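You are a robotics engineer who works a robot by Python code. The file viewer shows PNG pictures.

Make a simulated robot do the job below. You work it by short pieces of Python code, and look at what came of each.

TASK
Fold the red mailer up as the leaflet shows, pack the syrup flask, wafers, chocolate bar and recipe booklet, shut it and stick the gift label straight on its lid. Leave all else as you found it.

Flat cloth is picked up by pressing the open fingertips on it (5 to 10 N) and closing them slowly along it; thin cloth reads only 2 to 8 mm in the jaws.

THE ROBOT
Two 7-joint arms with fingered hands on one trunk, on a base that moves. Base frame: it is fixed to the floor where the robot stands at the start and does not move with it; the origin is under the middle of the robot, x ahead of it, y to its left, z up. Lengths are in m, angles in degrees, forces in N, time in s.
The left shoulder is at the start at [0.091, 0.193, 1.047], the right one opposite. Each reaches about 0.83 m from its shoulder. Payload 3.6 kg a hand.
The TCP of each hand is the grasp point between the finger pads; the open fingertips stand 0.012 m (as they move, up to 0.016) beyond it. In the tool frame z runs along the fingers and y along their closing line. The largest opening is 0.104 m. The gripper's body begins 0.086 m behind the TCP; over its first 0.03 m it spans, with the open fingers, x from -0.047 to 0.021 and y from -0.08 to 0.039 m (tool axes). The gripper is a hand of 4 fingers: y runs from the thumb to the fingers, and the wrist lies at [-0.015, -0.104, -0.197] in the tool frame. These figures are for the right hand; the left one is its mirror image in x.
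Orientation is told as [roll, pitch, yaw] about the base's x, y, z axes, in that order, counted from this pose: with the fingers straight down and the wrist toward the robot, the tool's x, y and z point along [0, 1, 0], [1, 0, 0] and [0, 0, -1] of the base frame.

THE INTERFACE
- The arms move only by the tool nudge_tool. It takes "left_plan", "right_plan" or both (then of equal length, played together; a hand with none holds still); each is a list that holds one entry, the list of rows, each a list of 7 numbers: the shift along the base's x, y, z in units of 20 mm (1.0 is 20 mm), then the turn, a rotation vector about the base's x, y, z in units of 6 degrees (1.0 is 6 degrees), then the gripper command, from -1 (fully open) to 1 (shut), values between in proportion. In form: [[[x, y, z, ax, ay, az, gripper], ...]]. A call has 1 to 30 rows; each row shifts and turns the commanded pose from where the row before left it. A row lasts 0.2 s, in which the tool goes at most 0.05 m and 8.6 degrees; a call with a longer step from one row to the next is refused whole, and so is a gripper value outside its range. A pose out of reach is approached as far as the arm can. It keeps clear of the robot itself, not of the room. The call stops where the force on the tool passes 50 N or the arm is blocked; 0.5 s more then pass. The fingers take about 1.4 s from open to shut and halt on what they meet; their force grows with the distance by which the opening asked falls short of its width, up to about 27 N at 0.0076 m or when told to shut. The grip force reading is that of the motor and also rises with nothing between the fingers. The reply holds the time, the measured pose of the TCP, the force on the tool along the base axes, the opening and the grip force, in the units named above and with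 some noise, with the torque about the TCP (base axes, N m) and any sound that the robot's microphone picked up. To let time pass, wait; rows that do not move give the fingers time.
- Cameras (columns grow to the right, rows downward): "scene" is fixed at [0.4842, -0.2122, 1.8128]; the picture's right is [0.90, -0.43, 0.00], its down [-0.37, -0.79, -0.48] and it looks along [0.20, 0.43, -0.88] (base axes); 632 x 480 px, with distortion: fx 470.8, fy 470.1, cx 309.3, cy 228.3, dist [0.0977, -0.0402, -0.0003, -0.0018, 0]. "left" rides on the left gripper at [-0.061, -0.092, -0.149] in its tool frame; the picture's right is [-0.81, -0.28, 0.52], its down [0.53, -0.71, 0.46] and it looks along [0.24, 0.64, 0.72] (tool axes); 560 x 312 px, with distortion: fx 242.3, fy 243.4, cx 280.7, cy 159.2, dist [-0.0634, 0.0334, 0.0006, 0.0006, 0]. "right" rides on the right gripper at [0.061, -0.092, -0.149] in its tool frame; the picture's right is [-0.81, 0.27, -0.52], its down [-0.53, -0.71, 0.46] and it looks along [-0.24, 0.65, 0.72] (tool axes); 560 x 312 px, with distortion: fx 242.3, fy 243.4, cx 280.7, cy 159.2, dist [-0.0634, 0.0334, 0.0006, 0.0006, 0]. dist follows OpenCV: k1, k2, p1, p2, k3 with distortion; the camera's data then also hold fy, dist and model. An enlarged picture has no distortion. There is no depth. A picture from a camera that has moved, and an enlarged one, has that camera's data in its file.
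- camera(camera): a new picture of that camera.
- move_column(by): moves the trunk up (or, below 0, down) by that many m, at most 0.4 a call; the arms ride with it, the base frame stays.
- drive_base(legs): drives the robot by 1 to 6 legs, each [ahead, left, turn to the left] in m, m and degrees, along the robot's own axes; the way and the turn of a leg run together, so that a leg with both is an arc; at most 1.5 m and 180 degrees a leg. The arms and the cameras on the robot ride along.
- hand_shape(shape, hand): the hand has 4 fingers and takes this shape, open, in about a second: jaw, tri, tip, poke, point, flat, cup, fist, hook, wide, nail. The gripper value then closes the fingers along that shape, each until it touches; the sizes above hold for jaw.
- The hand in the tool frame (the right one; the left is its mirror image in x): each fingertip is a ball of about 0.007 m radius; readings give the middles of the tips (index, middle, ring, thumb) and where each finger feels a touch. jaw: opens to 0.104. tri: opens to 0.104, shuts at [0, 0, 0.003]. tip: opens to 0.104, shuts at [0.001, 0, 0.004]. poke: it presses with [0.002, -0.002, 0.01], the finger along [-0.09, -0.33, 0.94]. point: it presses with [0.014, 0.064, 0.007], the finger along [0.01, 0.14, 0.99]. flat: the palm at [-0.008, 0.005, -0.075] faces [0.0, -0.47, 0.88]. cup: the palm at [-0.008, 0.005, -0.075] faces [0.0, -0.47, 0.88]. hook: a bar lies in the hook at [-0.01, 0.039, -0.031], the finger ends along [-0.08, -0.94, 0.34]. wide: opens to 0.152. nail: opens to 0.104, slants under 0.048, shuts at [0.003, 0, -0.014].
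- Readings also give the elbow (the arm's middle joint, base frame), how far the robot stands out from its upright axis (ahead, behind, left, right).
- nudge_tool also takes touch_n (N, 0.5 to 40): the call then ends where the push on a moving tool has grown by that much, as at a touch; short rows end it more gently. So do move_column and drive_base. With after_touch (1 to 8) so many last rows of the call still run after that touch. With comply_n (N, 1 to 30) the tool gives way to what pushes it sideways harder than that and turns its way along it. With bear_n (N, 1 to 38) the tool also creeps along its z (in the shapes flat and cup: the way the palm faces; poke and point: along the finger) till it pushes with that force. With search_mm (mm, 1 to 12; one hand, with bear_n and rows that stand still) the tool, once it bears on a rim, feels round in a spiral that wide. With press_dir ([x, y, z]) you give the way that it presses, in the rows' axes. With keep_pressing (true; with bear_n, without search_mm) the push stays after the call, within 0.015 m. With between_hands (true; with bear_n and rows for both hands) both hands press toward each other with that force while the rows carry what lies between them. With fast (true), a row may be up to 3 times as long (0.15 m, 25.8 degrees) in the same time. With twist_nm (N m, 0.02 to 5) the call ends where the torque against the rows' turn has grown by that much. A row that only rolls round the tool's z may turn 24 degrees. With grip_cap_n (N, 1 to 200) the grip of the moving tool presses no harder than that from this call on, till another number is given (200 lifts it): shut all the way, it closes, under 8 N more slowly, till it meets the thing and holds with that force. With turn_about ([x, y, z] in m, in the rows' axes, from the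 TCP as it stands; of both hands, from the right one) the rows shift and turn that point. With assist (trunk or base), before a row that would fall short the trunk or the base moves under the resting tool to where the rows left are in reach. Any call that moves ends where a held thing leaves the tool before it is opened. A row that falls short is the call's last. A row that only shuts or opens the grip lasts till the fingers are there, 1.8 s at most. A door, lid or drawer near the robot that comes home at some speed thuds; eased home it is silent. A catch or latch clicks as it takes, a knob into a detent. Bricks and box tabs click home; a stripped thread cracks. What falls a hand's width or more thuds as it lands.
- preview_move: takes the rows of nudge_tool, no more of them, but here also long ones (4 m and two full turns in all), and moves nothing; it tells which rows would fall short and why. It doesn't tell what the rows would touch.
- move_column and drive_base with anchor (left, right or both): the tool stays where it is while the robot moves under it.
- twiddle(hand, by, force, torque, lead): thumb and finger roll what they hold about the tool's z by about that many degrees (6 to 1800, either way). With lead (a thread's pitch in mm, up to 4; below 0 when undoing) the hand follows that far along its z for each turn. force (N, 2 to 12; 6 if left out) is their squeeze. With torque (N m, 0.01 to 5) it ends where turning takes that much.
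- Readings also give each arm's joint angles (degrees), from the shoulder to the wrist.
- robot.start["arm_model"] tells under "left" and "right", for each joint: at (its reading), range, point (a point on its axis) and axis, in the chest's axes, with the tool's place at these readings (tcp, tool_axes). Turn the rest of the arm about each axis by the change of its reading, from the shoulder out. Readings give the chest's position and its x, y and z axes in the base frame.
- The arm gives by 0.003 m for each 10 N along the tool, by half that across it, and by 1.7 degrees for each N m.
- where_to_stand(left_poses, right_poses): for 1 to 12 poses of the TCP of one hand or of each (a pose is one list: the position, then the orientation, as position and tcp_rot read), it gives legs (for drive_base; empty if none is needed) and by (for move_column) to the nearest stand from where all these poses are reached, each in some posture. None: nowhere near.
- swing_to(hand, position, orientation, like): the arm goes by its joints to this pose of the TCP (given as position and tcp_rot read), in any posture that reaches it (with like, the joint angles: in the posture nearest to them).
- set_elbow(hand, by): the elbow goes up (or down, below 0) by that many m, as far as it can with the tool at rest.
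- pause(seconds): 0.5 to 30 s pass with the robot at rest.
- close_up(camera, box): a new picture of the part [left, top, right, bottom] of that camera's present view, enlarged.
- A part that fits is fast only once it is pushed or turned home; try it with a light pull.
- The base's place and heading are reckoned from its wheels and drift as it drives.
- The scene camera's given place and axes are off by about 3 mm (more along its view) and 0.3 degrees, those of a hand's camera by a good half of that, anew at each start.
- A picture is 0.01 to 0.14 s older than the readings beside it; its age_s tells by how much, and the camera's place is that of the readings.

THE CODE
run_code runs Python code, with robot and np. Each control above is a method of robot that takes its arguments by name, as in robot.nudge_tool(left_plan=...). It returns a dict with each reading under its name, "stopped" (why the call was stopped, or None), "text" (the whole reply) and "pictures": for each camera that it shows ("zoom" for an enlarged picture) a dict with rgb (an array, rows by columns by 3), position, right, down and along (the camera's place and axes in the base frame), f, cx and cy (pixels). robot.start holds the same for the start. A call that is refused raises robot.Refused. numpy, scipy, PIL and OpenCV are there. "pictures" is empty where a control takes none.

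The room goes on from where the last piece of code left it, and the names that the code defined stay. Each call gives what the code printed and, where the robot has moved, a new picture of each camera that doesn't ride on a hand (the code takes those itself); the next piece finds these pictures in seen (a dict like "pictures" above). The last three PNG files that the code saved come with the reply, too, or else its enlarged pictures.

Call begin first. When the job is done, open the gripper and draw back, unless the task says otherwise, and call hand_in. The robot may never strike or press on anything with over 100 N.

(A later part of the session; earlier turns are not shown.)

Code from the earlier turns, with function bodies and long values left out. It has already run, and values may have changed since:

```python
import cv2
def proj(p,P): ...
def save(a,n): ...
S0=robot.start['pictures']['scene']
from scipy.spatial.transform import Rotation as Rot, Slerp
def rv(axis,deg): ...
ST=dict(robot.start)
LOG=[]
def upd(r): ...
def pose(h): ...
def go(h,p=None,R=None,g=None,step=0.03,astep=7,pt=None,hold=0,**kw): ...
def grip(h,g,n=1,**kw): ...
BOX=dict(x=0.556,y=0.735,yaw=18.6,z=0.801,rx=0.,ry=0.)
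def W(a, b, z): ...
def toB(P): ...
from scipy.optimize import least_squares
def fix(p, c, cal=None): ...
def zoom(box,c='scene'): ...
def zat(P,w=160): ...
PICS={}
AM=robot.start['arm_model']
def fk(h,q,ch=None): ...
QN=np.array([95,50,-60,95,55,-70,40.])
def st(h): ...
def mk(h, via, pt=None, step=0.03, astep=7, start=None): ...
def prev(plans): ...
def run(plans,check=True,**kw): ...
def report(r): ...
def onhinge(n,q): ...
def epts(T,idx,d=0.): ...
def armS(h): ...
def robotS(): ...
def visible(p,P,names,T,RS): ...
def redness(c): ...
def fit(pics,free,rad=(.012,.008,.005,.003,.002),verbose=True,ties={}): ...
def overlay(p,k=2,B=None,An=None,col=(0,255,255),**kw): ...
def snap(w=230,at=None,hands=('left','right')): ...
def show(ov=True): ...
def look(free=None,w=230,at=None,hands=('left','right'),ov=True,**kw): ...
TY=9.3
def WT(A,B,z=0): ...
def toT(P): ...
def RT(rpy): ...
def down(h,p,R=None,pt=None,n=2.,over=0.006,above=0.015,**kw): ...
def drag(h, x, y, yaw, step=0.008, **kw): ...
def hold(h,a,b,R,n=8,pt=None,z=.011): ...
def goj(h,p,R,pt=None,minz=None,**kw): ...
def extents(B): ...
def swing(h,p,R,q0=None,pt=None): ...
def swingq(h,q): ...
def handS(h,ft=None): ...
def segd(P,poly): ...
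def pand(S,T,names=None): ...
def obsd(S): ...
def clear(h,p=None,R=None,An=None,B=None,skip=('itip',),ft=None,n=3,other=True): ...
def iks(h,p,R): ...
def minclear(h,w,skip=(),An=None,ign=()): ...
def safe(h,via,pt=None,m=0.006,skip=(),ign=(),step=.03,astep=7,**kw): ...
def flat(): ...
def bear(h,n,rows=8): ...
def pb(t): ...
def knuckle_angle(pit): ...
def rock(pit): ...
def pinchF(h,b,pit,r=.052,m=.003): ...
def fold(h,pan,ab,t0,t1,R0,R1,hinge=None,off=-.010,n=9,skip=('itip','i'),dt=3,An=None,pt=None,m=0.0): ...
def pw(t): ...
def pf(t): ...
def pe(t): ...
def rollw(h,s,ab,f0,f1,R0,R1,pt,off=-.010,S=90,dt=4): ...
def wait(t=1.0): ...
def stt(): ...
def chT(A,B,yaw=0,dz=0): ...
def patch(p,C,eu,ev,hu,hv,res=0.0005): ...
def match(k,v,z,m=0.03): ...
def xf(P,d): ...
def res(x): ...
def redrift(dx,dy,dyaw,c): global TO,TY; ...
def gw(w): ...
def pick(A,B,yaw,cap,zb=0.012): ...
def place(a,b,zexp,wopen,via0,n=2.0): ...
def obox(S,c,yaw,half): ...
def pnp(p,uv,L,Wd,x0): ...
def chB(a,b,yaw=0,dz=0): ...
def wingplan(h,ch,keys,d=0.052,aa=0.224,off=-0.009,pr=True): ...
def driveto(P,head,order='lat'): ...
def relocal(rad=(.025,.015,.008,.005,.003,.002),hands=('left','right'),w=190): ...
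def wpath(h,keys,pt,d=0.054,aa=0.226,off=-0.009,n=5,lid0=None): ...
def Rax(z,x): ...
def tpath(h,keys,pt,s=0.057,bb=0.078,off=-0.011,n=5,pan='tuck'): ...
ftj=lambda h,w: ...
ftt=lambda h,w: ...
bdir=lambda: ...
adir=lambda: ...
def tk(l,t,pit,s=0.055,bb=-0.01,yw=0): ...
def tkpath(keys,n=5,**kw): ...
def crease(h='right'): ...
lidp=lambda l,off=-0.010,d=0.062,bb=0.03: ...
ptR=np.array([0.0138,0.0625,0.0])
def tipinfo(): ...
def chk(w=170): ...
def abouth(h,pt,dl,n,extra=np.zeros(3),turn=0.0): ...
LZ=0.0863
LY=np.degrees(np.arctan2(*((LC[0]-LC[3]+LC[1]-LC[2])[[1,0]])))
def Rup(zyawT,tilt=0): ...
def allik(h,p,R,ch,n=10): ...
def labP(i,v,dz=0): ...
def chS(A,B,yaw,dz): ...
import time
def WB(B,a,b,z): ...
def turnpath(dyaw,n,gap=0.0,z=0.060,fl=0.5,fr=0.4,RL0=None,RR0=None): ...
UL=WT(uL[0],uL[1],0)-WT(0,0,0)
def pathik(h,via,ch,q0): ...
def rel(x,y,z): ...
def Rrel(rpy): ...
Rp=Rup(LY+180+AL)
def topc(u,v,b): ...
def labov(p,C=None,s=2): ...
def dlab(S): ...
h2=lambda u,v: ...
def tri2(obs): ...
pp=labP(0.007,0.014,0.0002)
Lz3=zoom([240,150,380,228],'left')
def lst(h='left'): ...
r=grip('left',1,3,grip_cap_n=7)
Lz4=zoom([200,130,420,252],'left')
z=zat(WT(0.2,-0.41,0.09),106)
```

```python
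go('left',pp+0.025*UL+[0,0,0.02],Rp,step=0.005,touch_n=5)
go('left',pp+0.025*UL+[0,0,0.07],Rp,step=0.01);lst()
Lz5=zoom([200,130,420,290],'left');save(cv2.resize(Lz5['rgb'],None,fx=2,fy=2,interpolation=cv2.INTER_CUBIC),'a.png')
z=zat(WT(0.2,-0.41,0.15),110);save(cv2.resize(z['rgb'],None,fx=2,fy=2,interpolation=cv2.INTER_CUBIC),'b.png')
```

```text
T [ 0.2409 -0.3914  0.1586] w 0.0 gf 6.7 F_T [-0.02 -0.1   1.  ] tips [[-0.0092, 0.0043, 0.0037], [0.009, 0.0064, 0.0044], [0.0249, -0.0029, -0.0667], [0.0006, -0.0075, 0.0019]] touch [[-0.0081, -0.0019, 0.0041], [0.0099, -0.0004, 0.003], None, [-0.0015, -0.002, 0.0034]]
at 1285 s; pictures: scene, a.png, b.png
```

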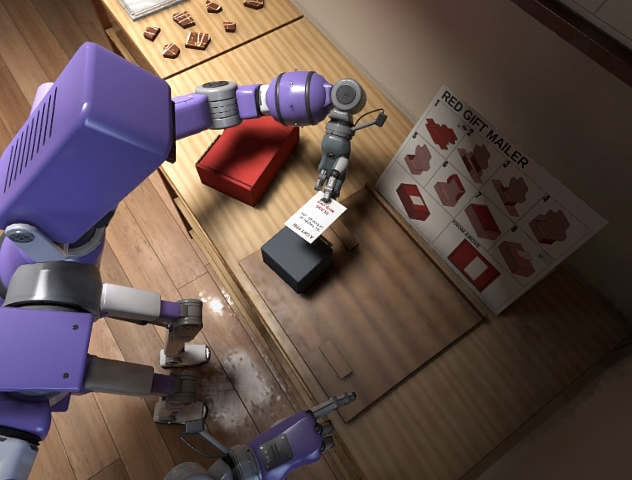

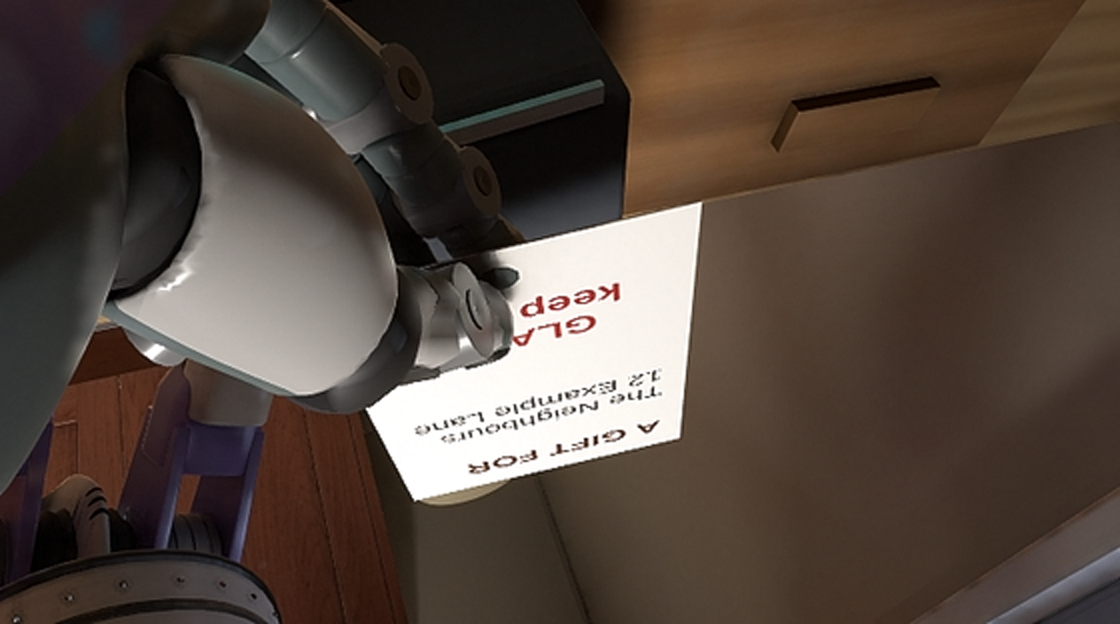

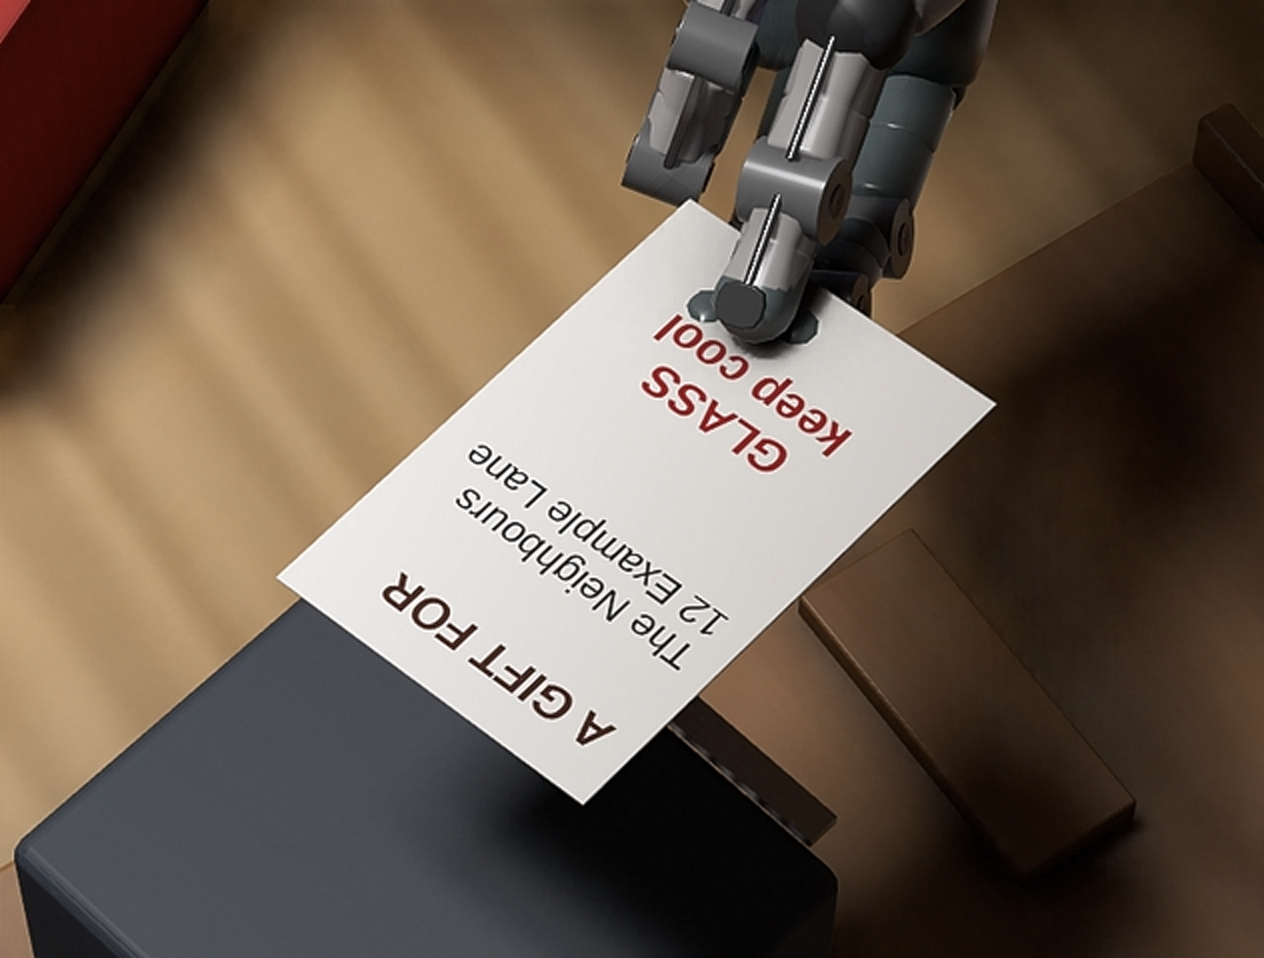

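```python
LL,LW=0.1133,0.0754
# label frame: x toward text top, y left, z up (printed side)
LCs=np.array([[-LL/2,-LW/2,0],[-LL/2,LW/2,0],[LL/2,LW/2,0],[LL/2,-LW/2,0]])
def labC(c,R): return c+LCs@R.T
def labfit0(obs,c0,R0):
    def f(x):
        C=labC(c0+x[:3],Rot.from_rotvec(x[3:]).as_matrix()@R0)
        return np.concatenate([(proj(p,C[i])-np.array(uv))*np.linalg.norm(C[i]-p['position'])/p['f']*1e3*wt for p,i,uv,wt in obs])
    s=least_squares(f,np.zeros(6),x_scale=[.01]*3+[.1]*3);print('res mm',s.fun.round(1))
    return c0+s.x[:3],Rot.from_rotvec(s.x[3:]).as_matrix()@R0
obs=[(Lz5,1,h2(702,203),1),(Lz5,2,h2(680,437),1),(Lz5,3,h2(415,500),1),(z,0,h2(690,199),.5),(z,1,h2(996,404),.5),(z,2,h2(583,804),.5),(z,3,h2(277,577),.5)]
R0=rv([0,0,1],TY+LY+180);c0=WT(0.1706,-0.4194,LZ)+0.025*UL+[0,0,0.07]
p,R=pose('left')
for o in (obs[:3],obs[3:],obs):
    c,Rl=labfit0(o,c0,R0);print(toT(c).round(4),Rot.from_matrix(R0.T@Rl).as_euler('xyz',degrees=True).round(1),(Rl.T@(p-c)).round(4))
LH=(R.T@(c-p),R.T@Rl)
def handfor(beta,dz=0.0,a0=0.0,b0=-0.019,B=None,LH_=None):
    # far edge on the lid at its final place, label tilted by beta (held end up)
    LH_=LH_ or LH
    Rb=rv([0,0,1],BOX['yaw']);Rl=Rb@rv([0,1,0],beta);e=W(a0+LL/2,b0,0.0785+dz);c=e-Rl@[LL/2,0,0]
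    R=Rl@LH_[1].T;return c-R@LH_[0],R
for be in (15,20,25,30):
    p_,R_=handfor(be);print(be,toB(p_).round(3),clear('left',p_,R_,skip=(),other=False,n=4))
```

```text
res mm [ 0.  0.  0.  0. -0.  0.]
[ 0.1993 -0.4139  0.1602] [ 6.2 -1.1  1.9] [-0.0457 -0.0123  0.0006]
res mm [ 0. -0. -0.  0.  0. -0. -0.  0.]
[ 0.1958 -0.4165  0.162 ] [ 6.2 -1.4  2.1] [-0.0497 -0.014  -0.0007]
res mm [-0.2  0.1 -0.3  0.   0.5 -0.2  0.2  0.  -0.   0.1 -0.2 -0.2  0.1 -0.3]
[ 0.197  -0.4149  0.1591] [ 6.1 -1.4  1.7] [-0.0481 -0.0128  0.0021]
15 [-0.044 -0.032  0.108] lid/m:-8 tuck/m:-8 F/m:-6 TR/palm:29
20 [-0.041 -0.032  0.116] F/m:-0 lid/m:3 tuck/m:3 TR/palm:37
25 [-0.037 -0.032  0.125] F/m:11 lid/m:14 tuck/m:15 TR/palm:47
30 [-0.033 -0.032  0.133] F/m:22 lid/m:25 tuck/m:26 WR/m:52
at 1285 s; pictures: none, as the robot has not moved
```

```python
print(toT(fix(S0,'scene')['position']))
pl,Rl_=handfor(23)
pr=W(0.05,-0.019,0.088)
for dz in (-0.115,0):
  for S in ((-0.40,-0.10,0),(-0.40,-0.20,-10),(-0.35,-0.15,-15),(-0.40,-0.05,-15),(-0.35,-0.05,-30),(-0.45,-0.15,0)):
    ch=chS(*S,dz)
    o=pathik('left',[(pl+[0,0,0.06],Rl_),(pl,Rl_),(pl-0.05*adir(),Rl_)],ch,np.array([63,94,-48,125,121,-30,132.]))
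    RR=RT([0,-12,55]);o2=pathik('right',[(pr-RR@ptR,RR)],ch,QN)
    print(dz,S,[x[2] for x in o],o[1],'|',o2[0])
```

```text
[-0.0927 -0.816   1.0115]
-0.115 (-0.4, -0.1, 0) [1, 1, 1] ([57, -17, -11, 113, -4, -114, 154], 3, 1, [-0.17, -0.01, 0.09]) | ([88, 48, -61, 93, 86, -48, -22], 0, 51, [-0.12, -0.51, 0.23])
-0.115 (-0.4, -0.2, -10) [1, 1, 1] ([53, 17, 0, 125, 30, -114, 169], 11, 1, [-0.14, 0.04, 0.07]) | ([95, 21, -69, 82, 74, -49, -12], 0, 43, [-0.1, -0.53, 0.22])
-0.115 (-0.35, -0.15, -15) [1, 1, 1] ([47, 13, -1, 139, 23, -114, 171], 41, 1, [-0.1, 0.05, 0.05]) | ([93, 26, -69, 93, 75, -50, -12], 0, 49, [-0.1, -0.53, 0.22])
-0.115 (-0.4, -0.05, -15) [1, 1, 1] ([55, -21, 2, 121, -16, -114, 147], 9, 1, [-0.16, -0.03, 0.09]) | ([94, 28, -61, 75, 91, -56, -38], 0, 50, [-0.15, -0.44, 0.22])
-0.115 (-0.35, -0.05, -30) [1, 1, 1] ([50, -22, 17, 143, -26, -114, 133], 52, 1, [-0.13, -0.08, 0.07]) | ([96, 13, -67, 73, 90, -57, -38], 0, 36, [-0.16, -0.44, 0.22])
-0.115 (-0.45, -0.15, 0) [1, 3, 1] ([64, -12, -3, 104, 2, -112, 149], 0, 3, [-0.18, -0.03, 0.1]) | ([93, 35, -62, 78, 84, -50, -24], 0, 57, [-0.13, -0.5, 0.23])
0 (-0.4, -0.1, 0) [8, 9, 11] ([39, -14, -9, 96, -1, -92, 152], 0, 9, [-0.23, 0.01, 0.18]) | ([71, 37, -65, 69, 95, -39, -44], 0, 59, [-0.14, -0.46, 0.31])
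0 (-0.4, -0.2, -10) [5, 16, 13] ([34, -6, 14, 109, 6, -99, 139], 0, 16, [-0.22, -0.06, 0.17]) | ([78, 11, -74, 56, 88, -37, -38], 0, 34, [-0.13, -0.48, 0.31])
0 (-0.35, -0.15, -15) [2, 13, 12] ([24, -10, 11, 122, 2, -100, 144], 0, 13, [-0.22, -0.04, 0.15]) | ([76, 19, -76, 70, 86, -38, -35], 0, 41, [-0.13, -0.49, 0.3])
0 (-0.4, -0.05, -15) [6, 8, 10] ([35, -15, 1, 105, -7, -93, 153], 0, 8, [-0.22, 0.02, 0.18]) | ([77, 14, -60, 43, 98, -52, -66], 0, 36, [-0.16, -0.37, 0.31])
0 (-0.35, -0.05, -30) [5, 7, 9] ([22, -15, 13, 126, -8, -98, 152], 0, 7, [-0.22, 0.01, 0.16]) | ([78, 1, -67, 41, 99, -53, -67], 0, 24, [-0.16, -0.36, 0.31])
0 (-0.45, -0.15, 0) [13, 12, 15] ([47, -10, -1, 86, 3, -89, 146], 0, 12, [-0.24, -0.01, 0.2]) | ([76, 22, -62, 49, 95, -42, -51], 0, 44, [-0.15, -0.43, 0.31])
at 1285 s; pictures: none, as the robot has not moved
```

```python
t0=time.time();res=[]
for dz in (-0.115,0):
  for A in (-0.25,-0.33,-0.42):
    for B in (-0.35,-0.2,-0.05):
      for yw in (0,25,50):
        ch=chS(A,B,yw,dz)
        o=allik('left',pl,Rl_,ch,n=6)
        if o: res.append((o[0][0],dz,A,B,yw,o[0][1],o[0][2]))
for x in sorted(res,reverse=True)[:16]:
    RR=RT([0,-12,55]);o2=pathik('right',[(pr-RR@ptR,RR)],chS(x[2],x[3],x[4],x[1]),QN)
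    print(x,o2[0][1:3])
print(time.time()-t0)
```

```text
(53, 0, -0.42, -0.35, 0, [88, 59, -91, 91, -104, 43, -4], [-0.21, 0.1, 0.39]) (0, 24)
(42, 0, -0.33, -0.2, 25, [96, 19, -105, 97, -121, 49, 26], [-0.14, 0.18, 0.39]) (0, 34)
(37, 0, -0.42, -0.35, 25, [101, 19, -110, 64, -79, 39, -23], [-0.23, 0.04, 0.41]) (0, 63)
(36, 0, -0.33, -0.05, 0, [96, 24, -106, 108, 44, -61, -120], [-0.0, 0.24, 0.39]) (0, 56)
(36, 0, -0.42, -0.05, 0, [99, 19, -106, 86, 57, -51, -136], [-0.08, 0.22, 0.4]) (0, 56)
(36, -0.115, -0.42, -0.2, 25, [118, 13, -95, 89, -104, 58, 16], [-0.17, 0.17, 0.32]) (0, 35)
(36, -0.115, -0.42, -0.35, 0, [119, 69, -96, 108, -98, 55, 1], [-0.21, 0.12, 0.33]) (0, 34)
(35, -0.115, -0.33, -0.35, 25, [114, 43, -89, 109, -102, 60, 3], [-0.2, 0.14, 0.31]) (0, 22)
(33, 0, -0.25, -0.35, 25, [102, 47, -113, 111, -115, 38, 11], [-0.17, 0.13, 0.42]) (0, 27)
(30, 0, -0.42, -0.2, 25, [95, 7, -100, 70, -106, 46, 5], [-0.19, 0.13, 0.38]) (0, 55)
(28, 0, -0.25, -0.35, 50, [55, 5, -48, 89, 44, -85, 144], [-0.24, -0.04, 0.22]) (0, 13)
(27, 0, -0.33, -0.2, 0, [105, 48, -118, 117, 45, -46, -129], [-0.06, 0.21, 0.43]) (0, 53)
(26, 0, -0.25, -0.05, 25, [83, 3, -99, 107, 39, -71, -134], [-0.04, 0.25, 0.32]) (0, 22)
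(25, 0, -0.42, -0.2, 0, [105, 40, -115, 96, 63, -39, -147], [-0.13, 0.17, 0.43]) (0, 46)
(24, 0, -0.25, -0.2, 25, [109, 21, -123, 116, 46, -43, -127], [-0.06, 0.2, 0.44]) (0, 18)
(24, 0, -0.33, -0.35, 25, [50, 16, -29, 92, 41, -86, 148], [-0.24, -0.02, 0.21]) (0, 42)
8.725639581680298
at 1285 s; pictures: none, as the robot has not moved
```

```python
def ikfix(h,p,R,q0,ch,j,val):
    rg=np.array(AM[h]['range'])
    def f(x):
        q=np.insert(x,j,val);pp_,RR_,_,_=fk(h,q,ch);return np.r_[pp_-p,0.2*Rot.from_matrix(RR_@R.T).as_rotvec()]
    s=least_squares(f,np.delete(q0,j));q=np.insert(s.x,j,val)
    return q,np.linalg.norm(s.fun),np.minimum(q-rg[:,0],rg[:,1]-q).min()
for dz,S in ((0,(-0.40,-0.35,25)),(0,(-0.36,-0.42,30)),(0,(-0.33,-0.48,35)),(0,(-0.40,-0.45,20)),(-0.115,(-0.36,-0.42,30)),(-0.115,(-0.40,-0.45,20))):
    ch=chS(*S,dz);q=np.array([50,16,-29,92,41,-86,148.]);print(dz,S,pathik('right',[(pr-RR@ptR,RR)],ch,QN)[0])
    for v in (-20,-45,-70,-95,-115):
        q,e,m=ikfix('left',pl,Rl_,q,ch,2,v);print('   ',q.round().astype(int).tolist(),round(e*1e3),round(m))
```

```text
0 (-0.4, -0.35, 25) ([71, 42, -72, 85, 48, -32, 21], 0, 58, [-0.02, -0.59, 0.31])
    [58, 2, -20, 71, 31, -84, 137] 0 25
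    [67, 15, -45, 71, 51, -73, 150] 0 22
    [79, 23, -70, 71, 68, -60, 158] 0 14
    [93, 24, -95, 71, 84, -46, 163] 0 9
    [104, 22, -115, 71, 100, -35, 162] 0 10
0 (-0.36, -0.42, 30) ([69, 40, -71, 91, 32, -39, 38], 0, 53, [0.04, -0.62, 0.3])
    [59, 6, -20, 70, 37, -85, 130] 0 29
    [67, 19, -45, 70, 57, -73, 142] 0 30
    [80, 26, -70, 70, 74, -60, 148] 0 24
    [93, 28, -95, 70, 91, -47, 150] 0 22
    [104, 25, -115, 70, 108, -36, 147] 0 25
0 (-0.33, -0.48, 35) ([68, 37, -72, 92, 24, -45, 48], 0, 51, [0.08, -0.63, 0.29])
    [63, 7, -20, 63, 41, -85, 122] 0 30
    [70, 19, -45, 63, 62, -73, 131] 0 41
    [81, 25, -70, 63, 81, -61, 136] 0 36
    [94, 27, -95, 63, 100, -49, 136] 0 36
    [103, 24, -115, 63, 119, -40, 131] 0 32
0 (-0.4, -0.45, 20) ([78, 18, -76, 64, 48, -33, 18], 0, 40, [-0.02, -0.59, 0.31])
    [62, 18, -20, 64, 46, -80, 131] 0 35
    [70, 29, -45, 64, 65, -69, 139] 0 33
    [81, 35, -70, 64, 81, -57, 143] 0 29
    [94, 36, -95, 64, 98, -46, 143] 0 29
    [103, 34, -115, 64, 115, -37, 139] 0 32
-0.115 (-0.36, -0.42, 30) ([86, 47, -65, 111, 40, -57, 40], 0, 32, [0.08, -0.63, 0.22])
    [75, 9, -20, 90, 42, -104, 144] 0 11
    [86, 26, -45, 90, 64, -87, 157] 0 15
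    [102, 35, -70, 90, 79, -70, 162] 0 10
    [118, 36, -95, 90, 92, -55, 163] 0 9
    [132, 33, -115, 90, 105, -43, 161] 0 11
-0.115 (-0.4, -0.45, 20) ([94, 26, -69, 89, 46, -53, 27], 0, 49, [0.03, -0.62, 0.22])
    [77, 25, -20, 85, 52, -97, 145] 0 18
    [88, 39, -45, 85, 70, -81, 154] 0 18
    [102, 46, -70, 85, 83, -68, 157] 0 15
    [119, 47, -95, 85, 96, -56, 157] 0 15
    [131, 45, -115, 85, 108, -46, 154] 0 18
at 1285 s; pictures: none, as the robot has not moved
```

```python
r=upd(robot.move_column(by=0.115));report(r);lst()
S=(-0.37,-0.43,27)
d=rv([0,0,1],-(TY+S[2]))@(pl+[0,0,0.12]-WT(S[0],S[1],0));print(d)
Pn=rel(*d);Rn=rv([0,0,1],ST['robot x, y, heading'][2]-(TY+S[2]))@Rl_
w=mk('left',[(Pn,Rn)],step=0.012,astep=3);print(len(w),minclear('left',w),prev({'left':w}))
for o in pathik('left',[(a,b) for a,b,_ in w[::4]]+[(Pn,Rn)],None,np.array(ST['left_joint angles'])):print(o)
```

```text
T [ 0.24   -0.3902  0.2698] w 0.0 gf 6.7 F_T [-0.16  0.23 -0.1 ] tips [[-0.0092, 0.0043, 0.0037], [0.009, 0.0064, 0.0044], [0.0249, -0.0029, -0.0667], [0.0006, -0.0075, 0.0019]] touch [[-0.008, -0.0011, 0.0029], [0.0092, 0.0002, 0.0029], None, [-0.0015, -0.0016, 0.0026]]
[0.6252 0.0623 0.2413]
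18 (0.0599, 'leaflet2', 'cam', 0, 18) []
([85, 43, -59, 61, 120, -98, 89], 0, 17, [0.16, -0.08, 0.37])
([86, 44, -62, 69, 116, -86, 102], 0, 28, [0.16, -0.08, 0.37])
([88, 44, -65, 75, 108, -77, 117], 0, 37, [0.16, -0.08, 0.38])
([92, 41, -70, 79, 100, -70, 133], 0, 38, [0.16, -0.1, 0.39])
([94, 36, -73, 80, 87, -68, 151], 0, 21, [0.17, -0.13, 0.39])
([91, 33, -67, 79, 80, -71, 155], 0, 17, [0.16, -0.14, 0.38])
at 1287 s; pictures: scene
```

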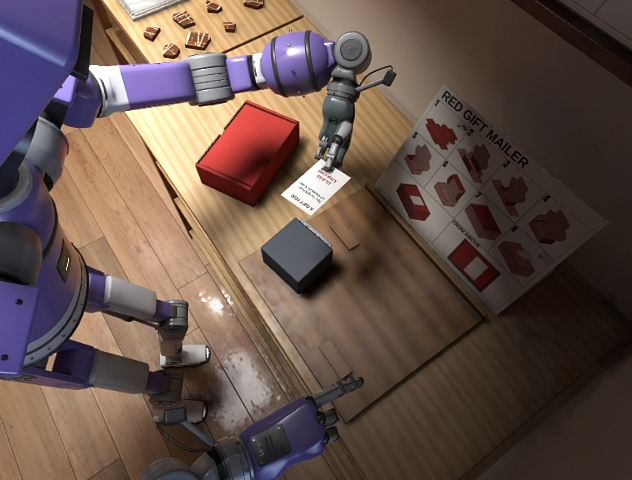

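```python
run({'left':w});lst()
rp=np.array(ST['robot x, y, heading']);t=TY+27-rp[2]
d=rv([0,0,1],-(TY+27))@(WT(-0.37,-0.43,0)-[rp[0],rp[1],0]);print(t,d)
r=upd(robot.drive_base(legs=[[0,0,float(t)],[float(d[0]),float(d[1]),0]]));report(r);lst()
rp=np.array(ST['robot x, y, heading']); print('robot T',toT([rp[0],rp[1],0])[:2].round(3),round(rp[2]-TY,1),toT(pose('right')[0]).round(3),np.round(ST['left_joint angles']))
look(at=W(0,0,0.1))
```

```text
T [ 0.2905 -0.5451  0.2427] w 0.0 gf 6.5 F_T [0.15 0.28 0.2 ] tips [[-0.0089, 0.0028, 0.0039], [0.0087, 0.0049, 0.0042], [0.0249, -0.0029, -0.0667], [0.0006, -0.0075, 0.0019]] touch [[-0.0091, -0.0027, 0.0045], [0.0098, 0.0007, 0.0022], None, [0.0001, -0.0012, 0.0043]]
58.02230579206587 [-0.1523 -0.0971  0.8   ]
T [ 0.1599 -0.0831  0.2443] w 0.0 gf 6.5 F_T [ 0.05 -0.31 -0.1 ] tips [[-0.0089, 0.0028, 0.0039], [0.0087, 0.0049, 0.0042], [0.0249, -0.0029, -0.0667], [0.0006, -0.0075, 0.0019]] touch [[-0.0078, -0.0014, 0.0035], [0.0105, 0.0002, 0.003], None, [0.0004, -0.0009, 0.0046]]
robot T [-0.365 -0.426] 27.7 [ 0.174 -0.46   0.321] [ 77.  25. -43.  79.  64. -85. 150.]
at 1295 s; pictures: scene, a.png, b.png
```

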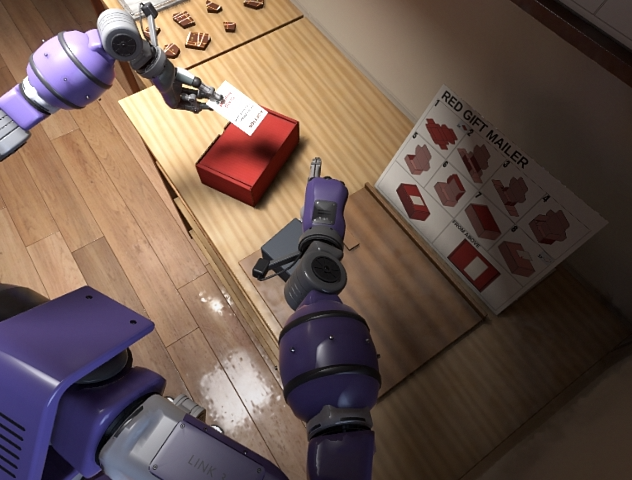

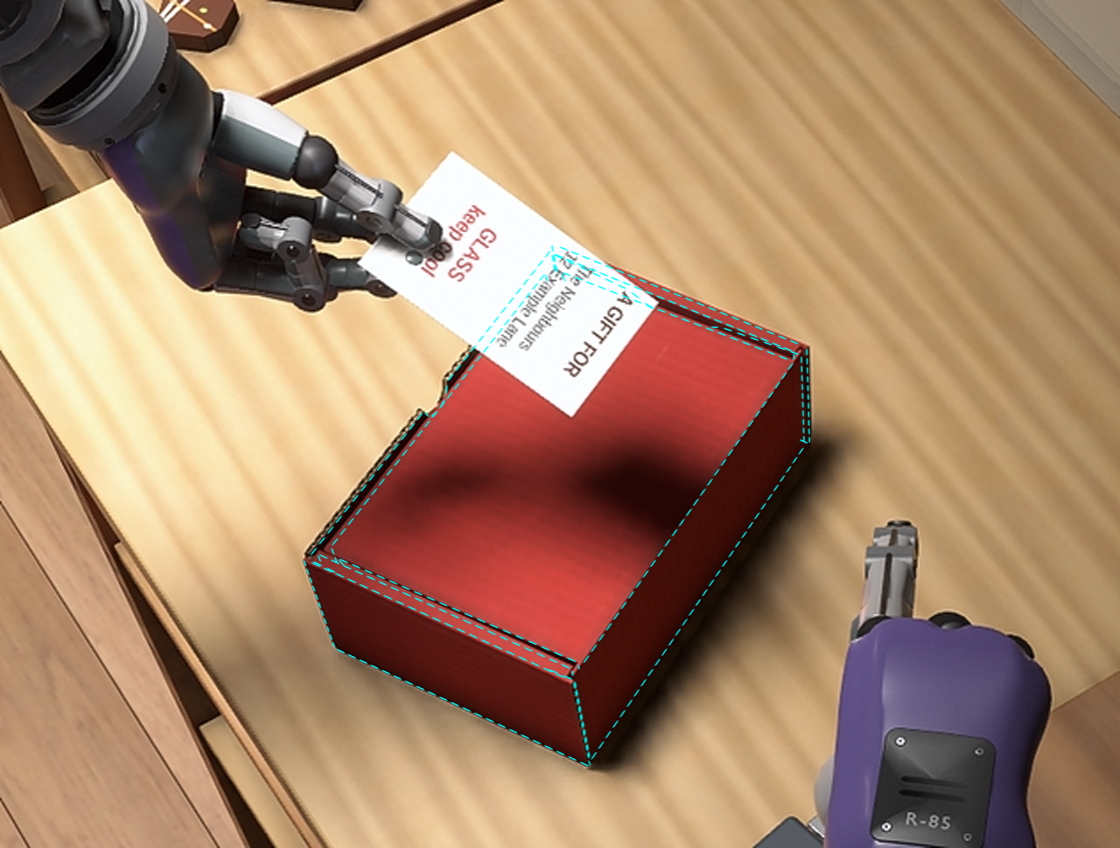

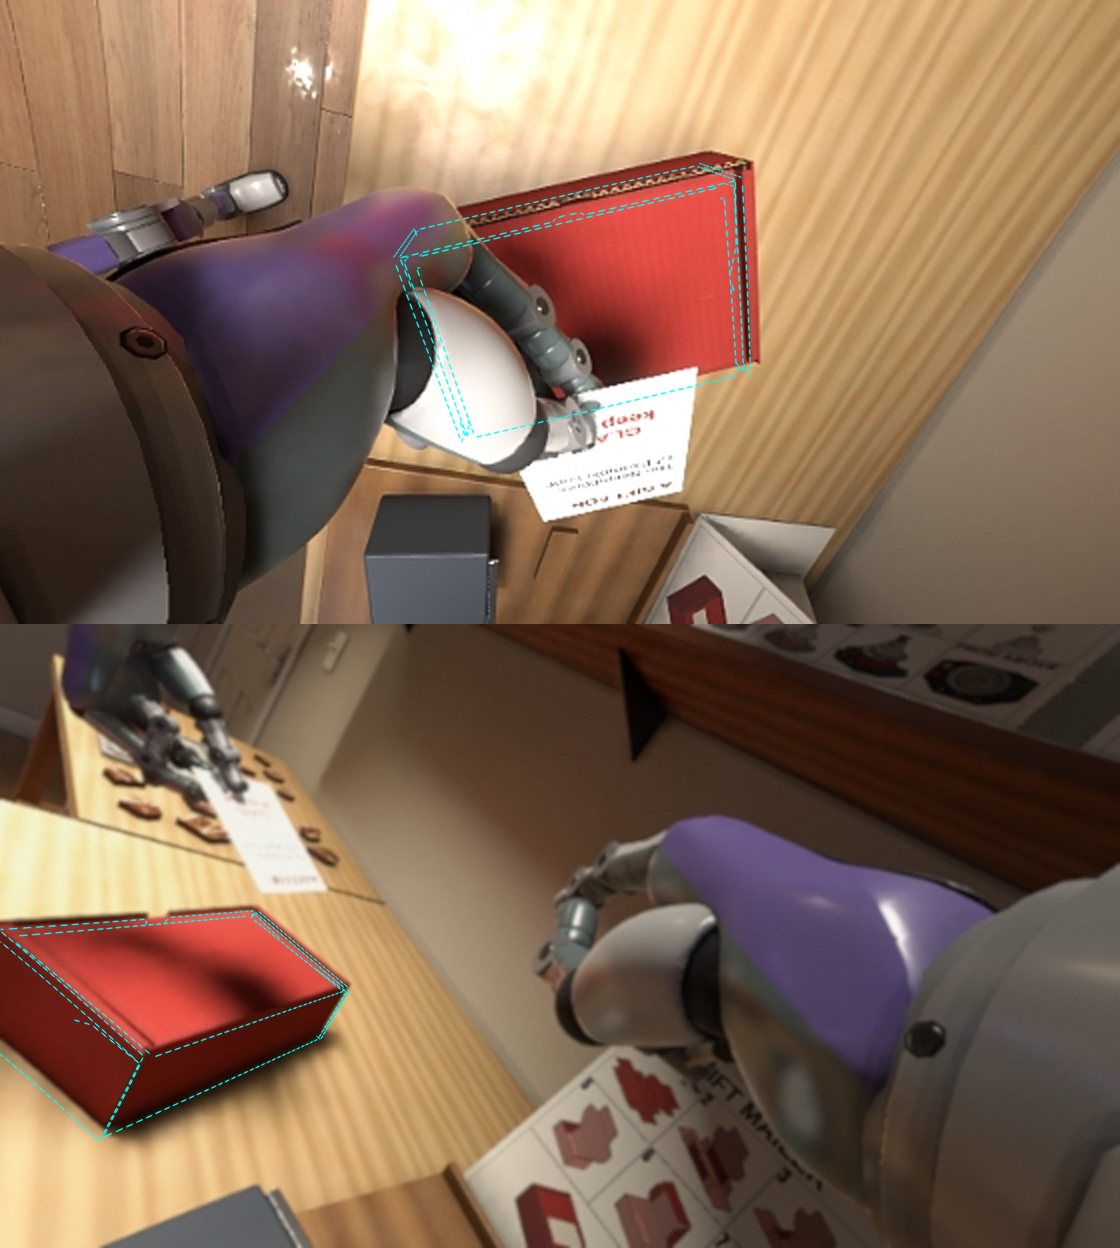

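```python
Bs,Bh=relocal();print(Bs,Bh)
redrift(Bh['x']-Bs['x'],Bh['y']-Bs['y'],Bh['yaw']-Bs['yaw'],[Bs['x'],Bs['y']])
for h in PICS:
    if h=='scene': PICS[h]=fix(PICS[h],'scene')
show(True)
zl=zoom([420,190,560,310]);save(cv2.resize(np.clip(zl['rgb']*1.6,0,255).astype(np.uint8),None,fx=2,fy=2,interpolation=cv2.INTER_CUBIC),'c.png')
```

```text
fit {'x': 662.8, 'y': 529.3, 'yaw': -52.3} med 0.49
fit {'x': 661.0, 'y': 551.3, 'yaw': -57.2} med 0.71
fit {'x': 663.9, 'y': 540.6, 'yaw': -51.9} med 0.3
fit {'x': 663.7, 'y': 541.4, 'yaw': -51.8} med 0.31
{'x': np.float64(0.6628394240812965), 'y': np.float64(0.5293084043483706), 'yaw': np.float64(-52.33238792626375), 'z': 0.801, 'rx': 0, 'ry': 0} {'x': np.float64(0.6636789250636892), 'y': np.float64(0.5413548170744134), 'yaw': np.float64(-51.82030907657135), 'z': 0.801, 'rx': 0, 'ry': 0}
at 1295 s; pictures: a.png, b.png, c.png
```

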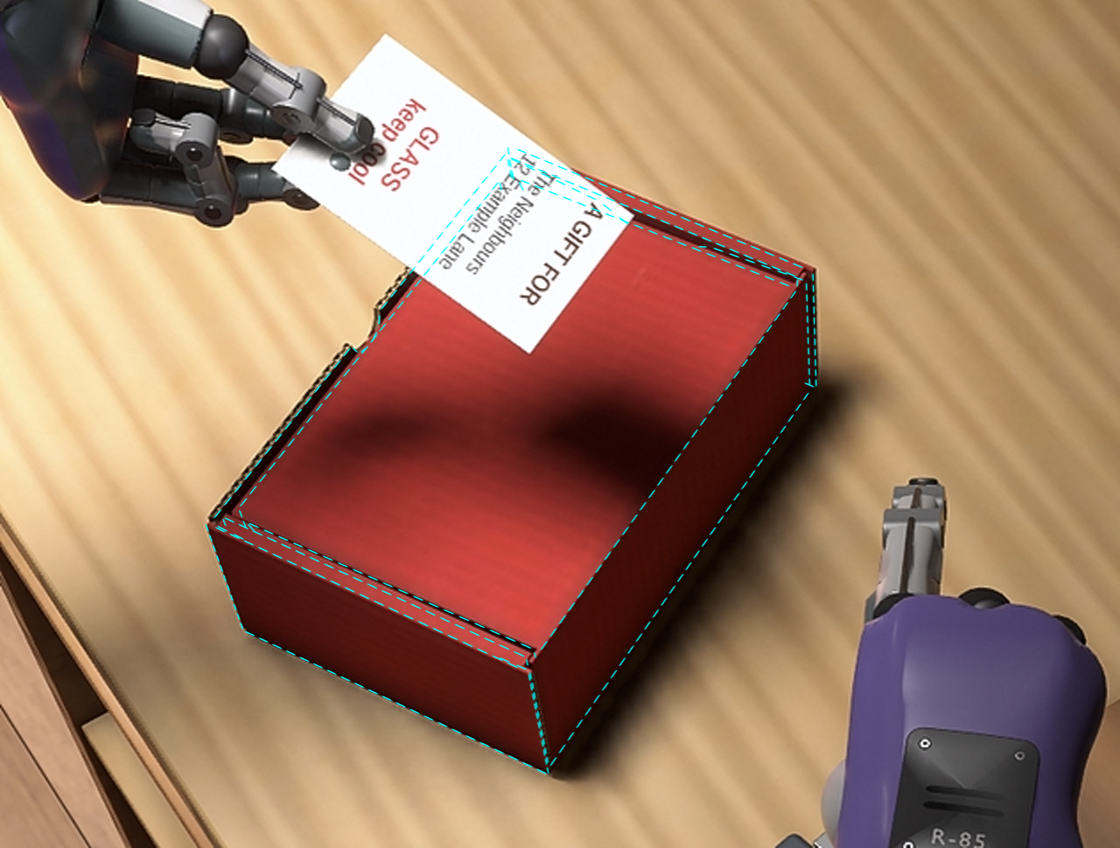

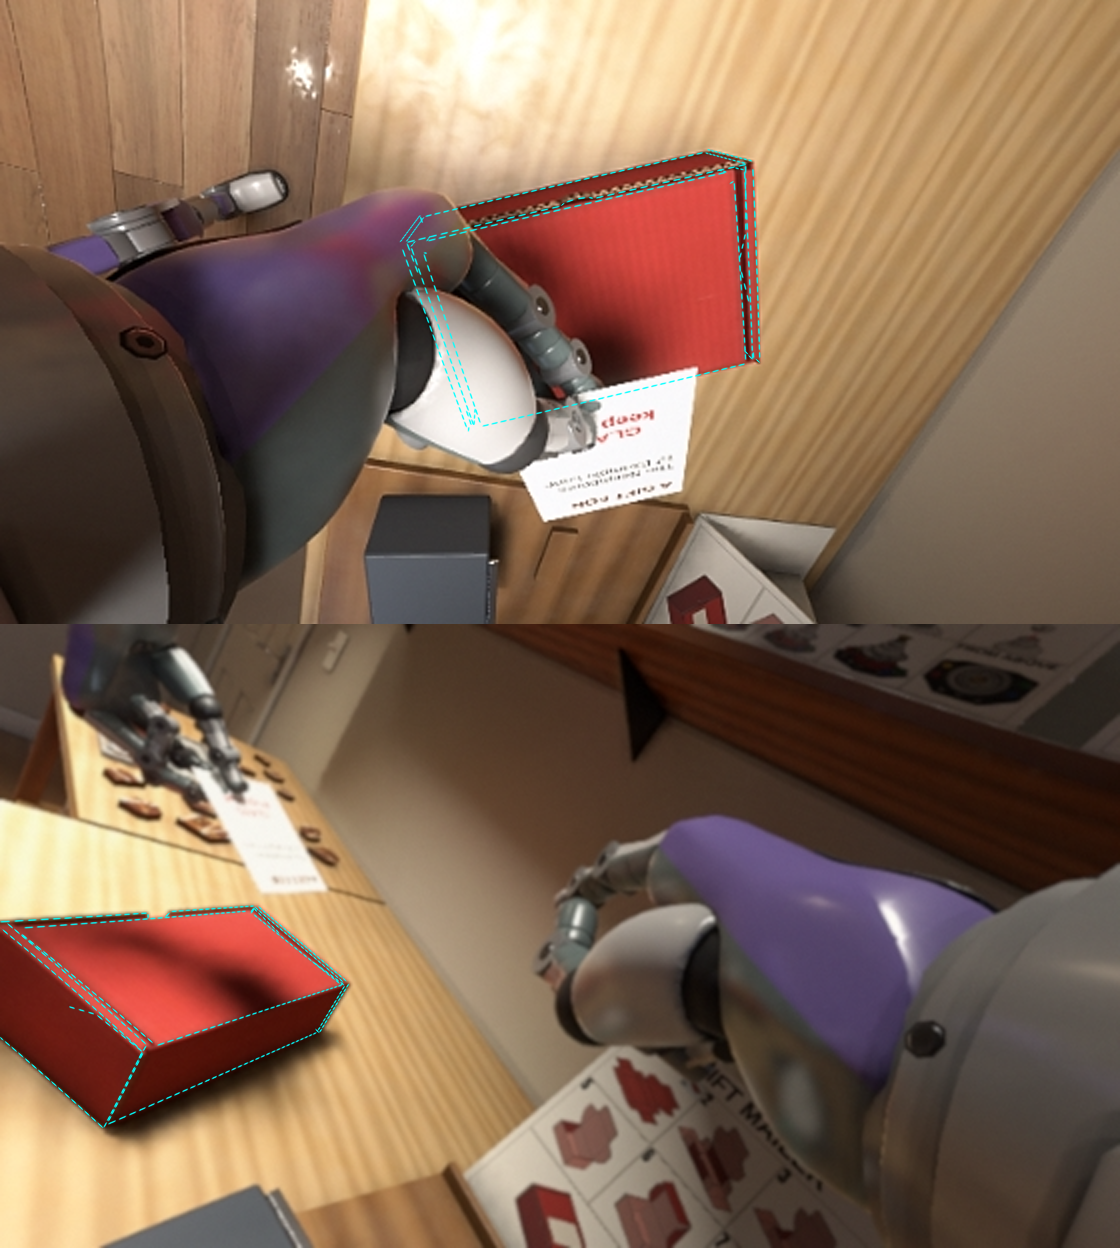

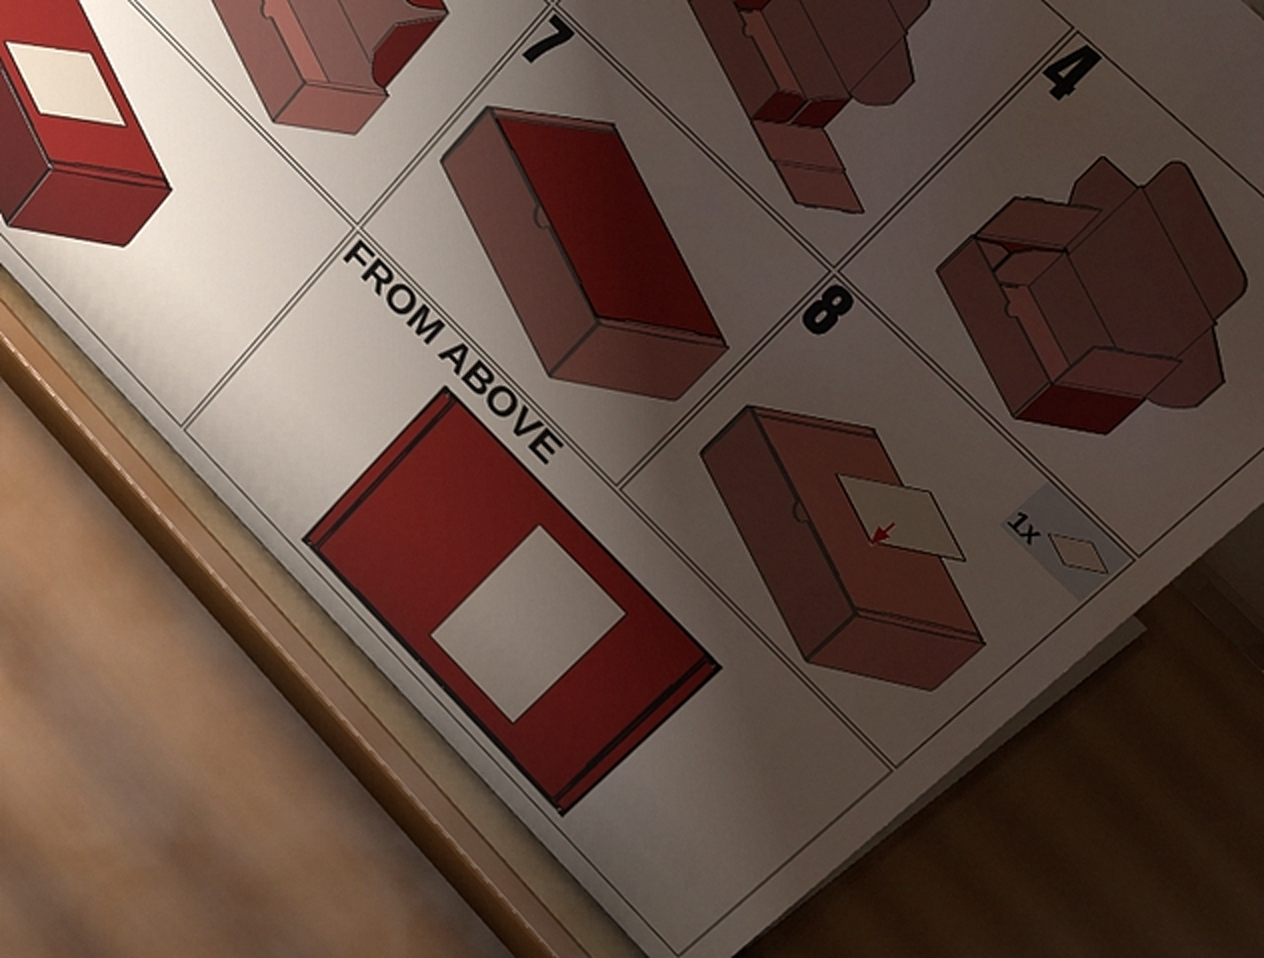

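```python
H=cv2.getPerspectiveTransform(np.float32([[446,387],[722,667],[562,816],[303,540]]),np.float32([[.0763,.118],[.0763,-.118],[-.0763,-.118],[-.0763,.118]]))
q_=cv2.perspectiveTransform(np.float32([[[539,525],[626,613],[514,722],[430,635]]]),H)[0];print(q_,q_.mean(0))
from scipy.ndimage import map_coordinates
def labfit(pics,c,R,rads=(.004,.002,.0012),free=range(6),verbose=True):
    free=list(free)
    for rad in rads:
        C=labC(c,R);M=[]
        for k,p in enumerate(pics):
            g=cv2.GaussianBlur(p['rgb'][...,2].astype(np.float32),(0,0),0.7);Hh,Ww=g.shape
            cu=proj(p,c)
            for i in range(4):
                for t in np.linspace(.04,.96,24):
                    Pl=LCs[i]*(1-t)+LCs[(i+1)%4]*t;P=c+R@Pl;u=proj(p,P);e=proj(p,P+(C[(i+1)%4]-C[i])*.01)-u;e/=np.linalg.norm(e);n=np.array([-e[1],e[0]])
                    if n@(u-cu)<0:n=-n
                    sc=p['f']/np.linalg.norm(P-p['position']);rr=max(rad*sc,2.5);s=np.arange(-rr-3,rr+3,.25);U=u+s[:,None]*n
                    if U.min()<1 or U[:,0].max()>Ww-2 or U[:,1].max()>Hh-2: continue
                    v=map_coordinates(g,[U[:,1],U[:,0]],order=1);dv=v[:-8]-v[8:];ss=s[4:-4];j=dv.argmax()
                    if dv[j]<18 or v[max(j-4,0)]<110 or abs(ss[j])>rr: continue
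                    m=slice(max(j-6,0),j+7);wt=np.maximum(dv[m]-dv[j]*.5,0);M.append((k,Pl,u+n*(ss[m]@wt/wt.sum()),n,sc))
        def f(x):
            y=np.zeros(6);y[free]=x;c2=c+R@y[:3];R2=R@Rot.from_rotvec(y[3:]).as_matrix()
            return np.array([(proj(pics[k],c2+R2@Pl)-u)@n/sc*1e3 for k,Pl,u,n,sc in M])
        s=least_squares(f,np.zeros(len(free)),x_scale=np.array([.01]*3+[.1]*3)[free],loss='cauchy',f_scale=0.3)
        y=np.zeros(6);y[free]=s.x;c=c+R@y[:3];R=R@Rot.from_rotvec(y[3:]).as_matrix()
    if verbose: print('n',np.bincount([m[0] for m in M]),'med',np.median(abs(s.fun)).round(2),'B',toB(c).round(4),'rpy',Rot.from_matrix(rv([0,0,1],-BOX['yaw'])@R).as_euler('xyz',degrees=True).round(1))
    return c,R
def drawlab(p,c,R,s=2,box=True):
    im=cv2.resize(p['rgb'],None,fx=s,fy=s,interpolation=cv2.INTER_CUBIC)
    for C,col in ((labC(c,R),(0,200,255)),(labC(W(0,-0.019,0.0775),rv([0,0,1],BOX['yaw'])@rv([0,1,0],-1.8)),(0,255,0))):
        for P in C:
            u=(proj(p,P)+0.5)*s-0.5;cv2.drawMarker(im,(int(round(u[0])),int(round(u[1]))),col,cv2.MARKER_CROSS,11,1)
    return im
def held():
    p,R=pose('left');return p+R@LH[0],R@LH[1]
c,Rl=held();print(toB(c))
for ps in ([PICS['scene']],[PICS['left']],[PICS['scene'],PICS['left']]): c2,R2=labfit(ps,c,Rl,rads=(.007,.004,.002))
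p,R=pose('left');LHn=(R.T@(c2-p),R.T@R2);print(LHn[0]-LH[0],np.degrees(Rot.from_matrix(LH[1].T@LHn[1]).as_rotvec()))
save(drawlab(PICS['scene'],c2,R2),'a.png');save(drawlab(PICS['left'],c2,R2),'b.png')
```

```text
[[ 0.0551  0.0174]
 [ 0.0555 -0.0567]
 [-0.0549 -0.057 ]
 [-0.0559  0.0175]] [-0.     -0.0197]
[ 0.0072 -0.0216  0.2236]
n [87] med 0.02 B [ 0.0084 -0.0245  0.2291] rpy [ 0.9 23.1  0. ]
n [77] med 0.08 B [ 0.0041 -0.0232  0.2275] rpy [ 0.3 22.8 -0.6]
n [89 77] med 0.23 B [ 0.0061 -0.0222  0.2253] rpy [ 0.1 22.5 -0.4]
[-0.0001 -0.001  -0.0018] [ 0.078  -0.5792 -0.9065]
at 1295 s; pictures: a.png, b.png
```

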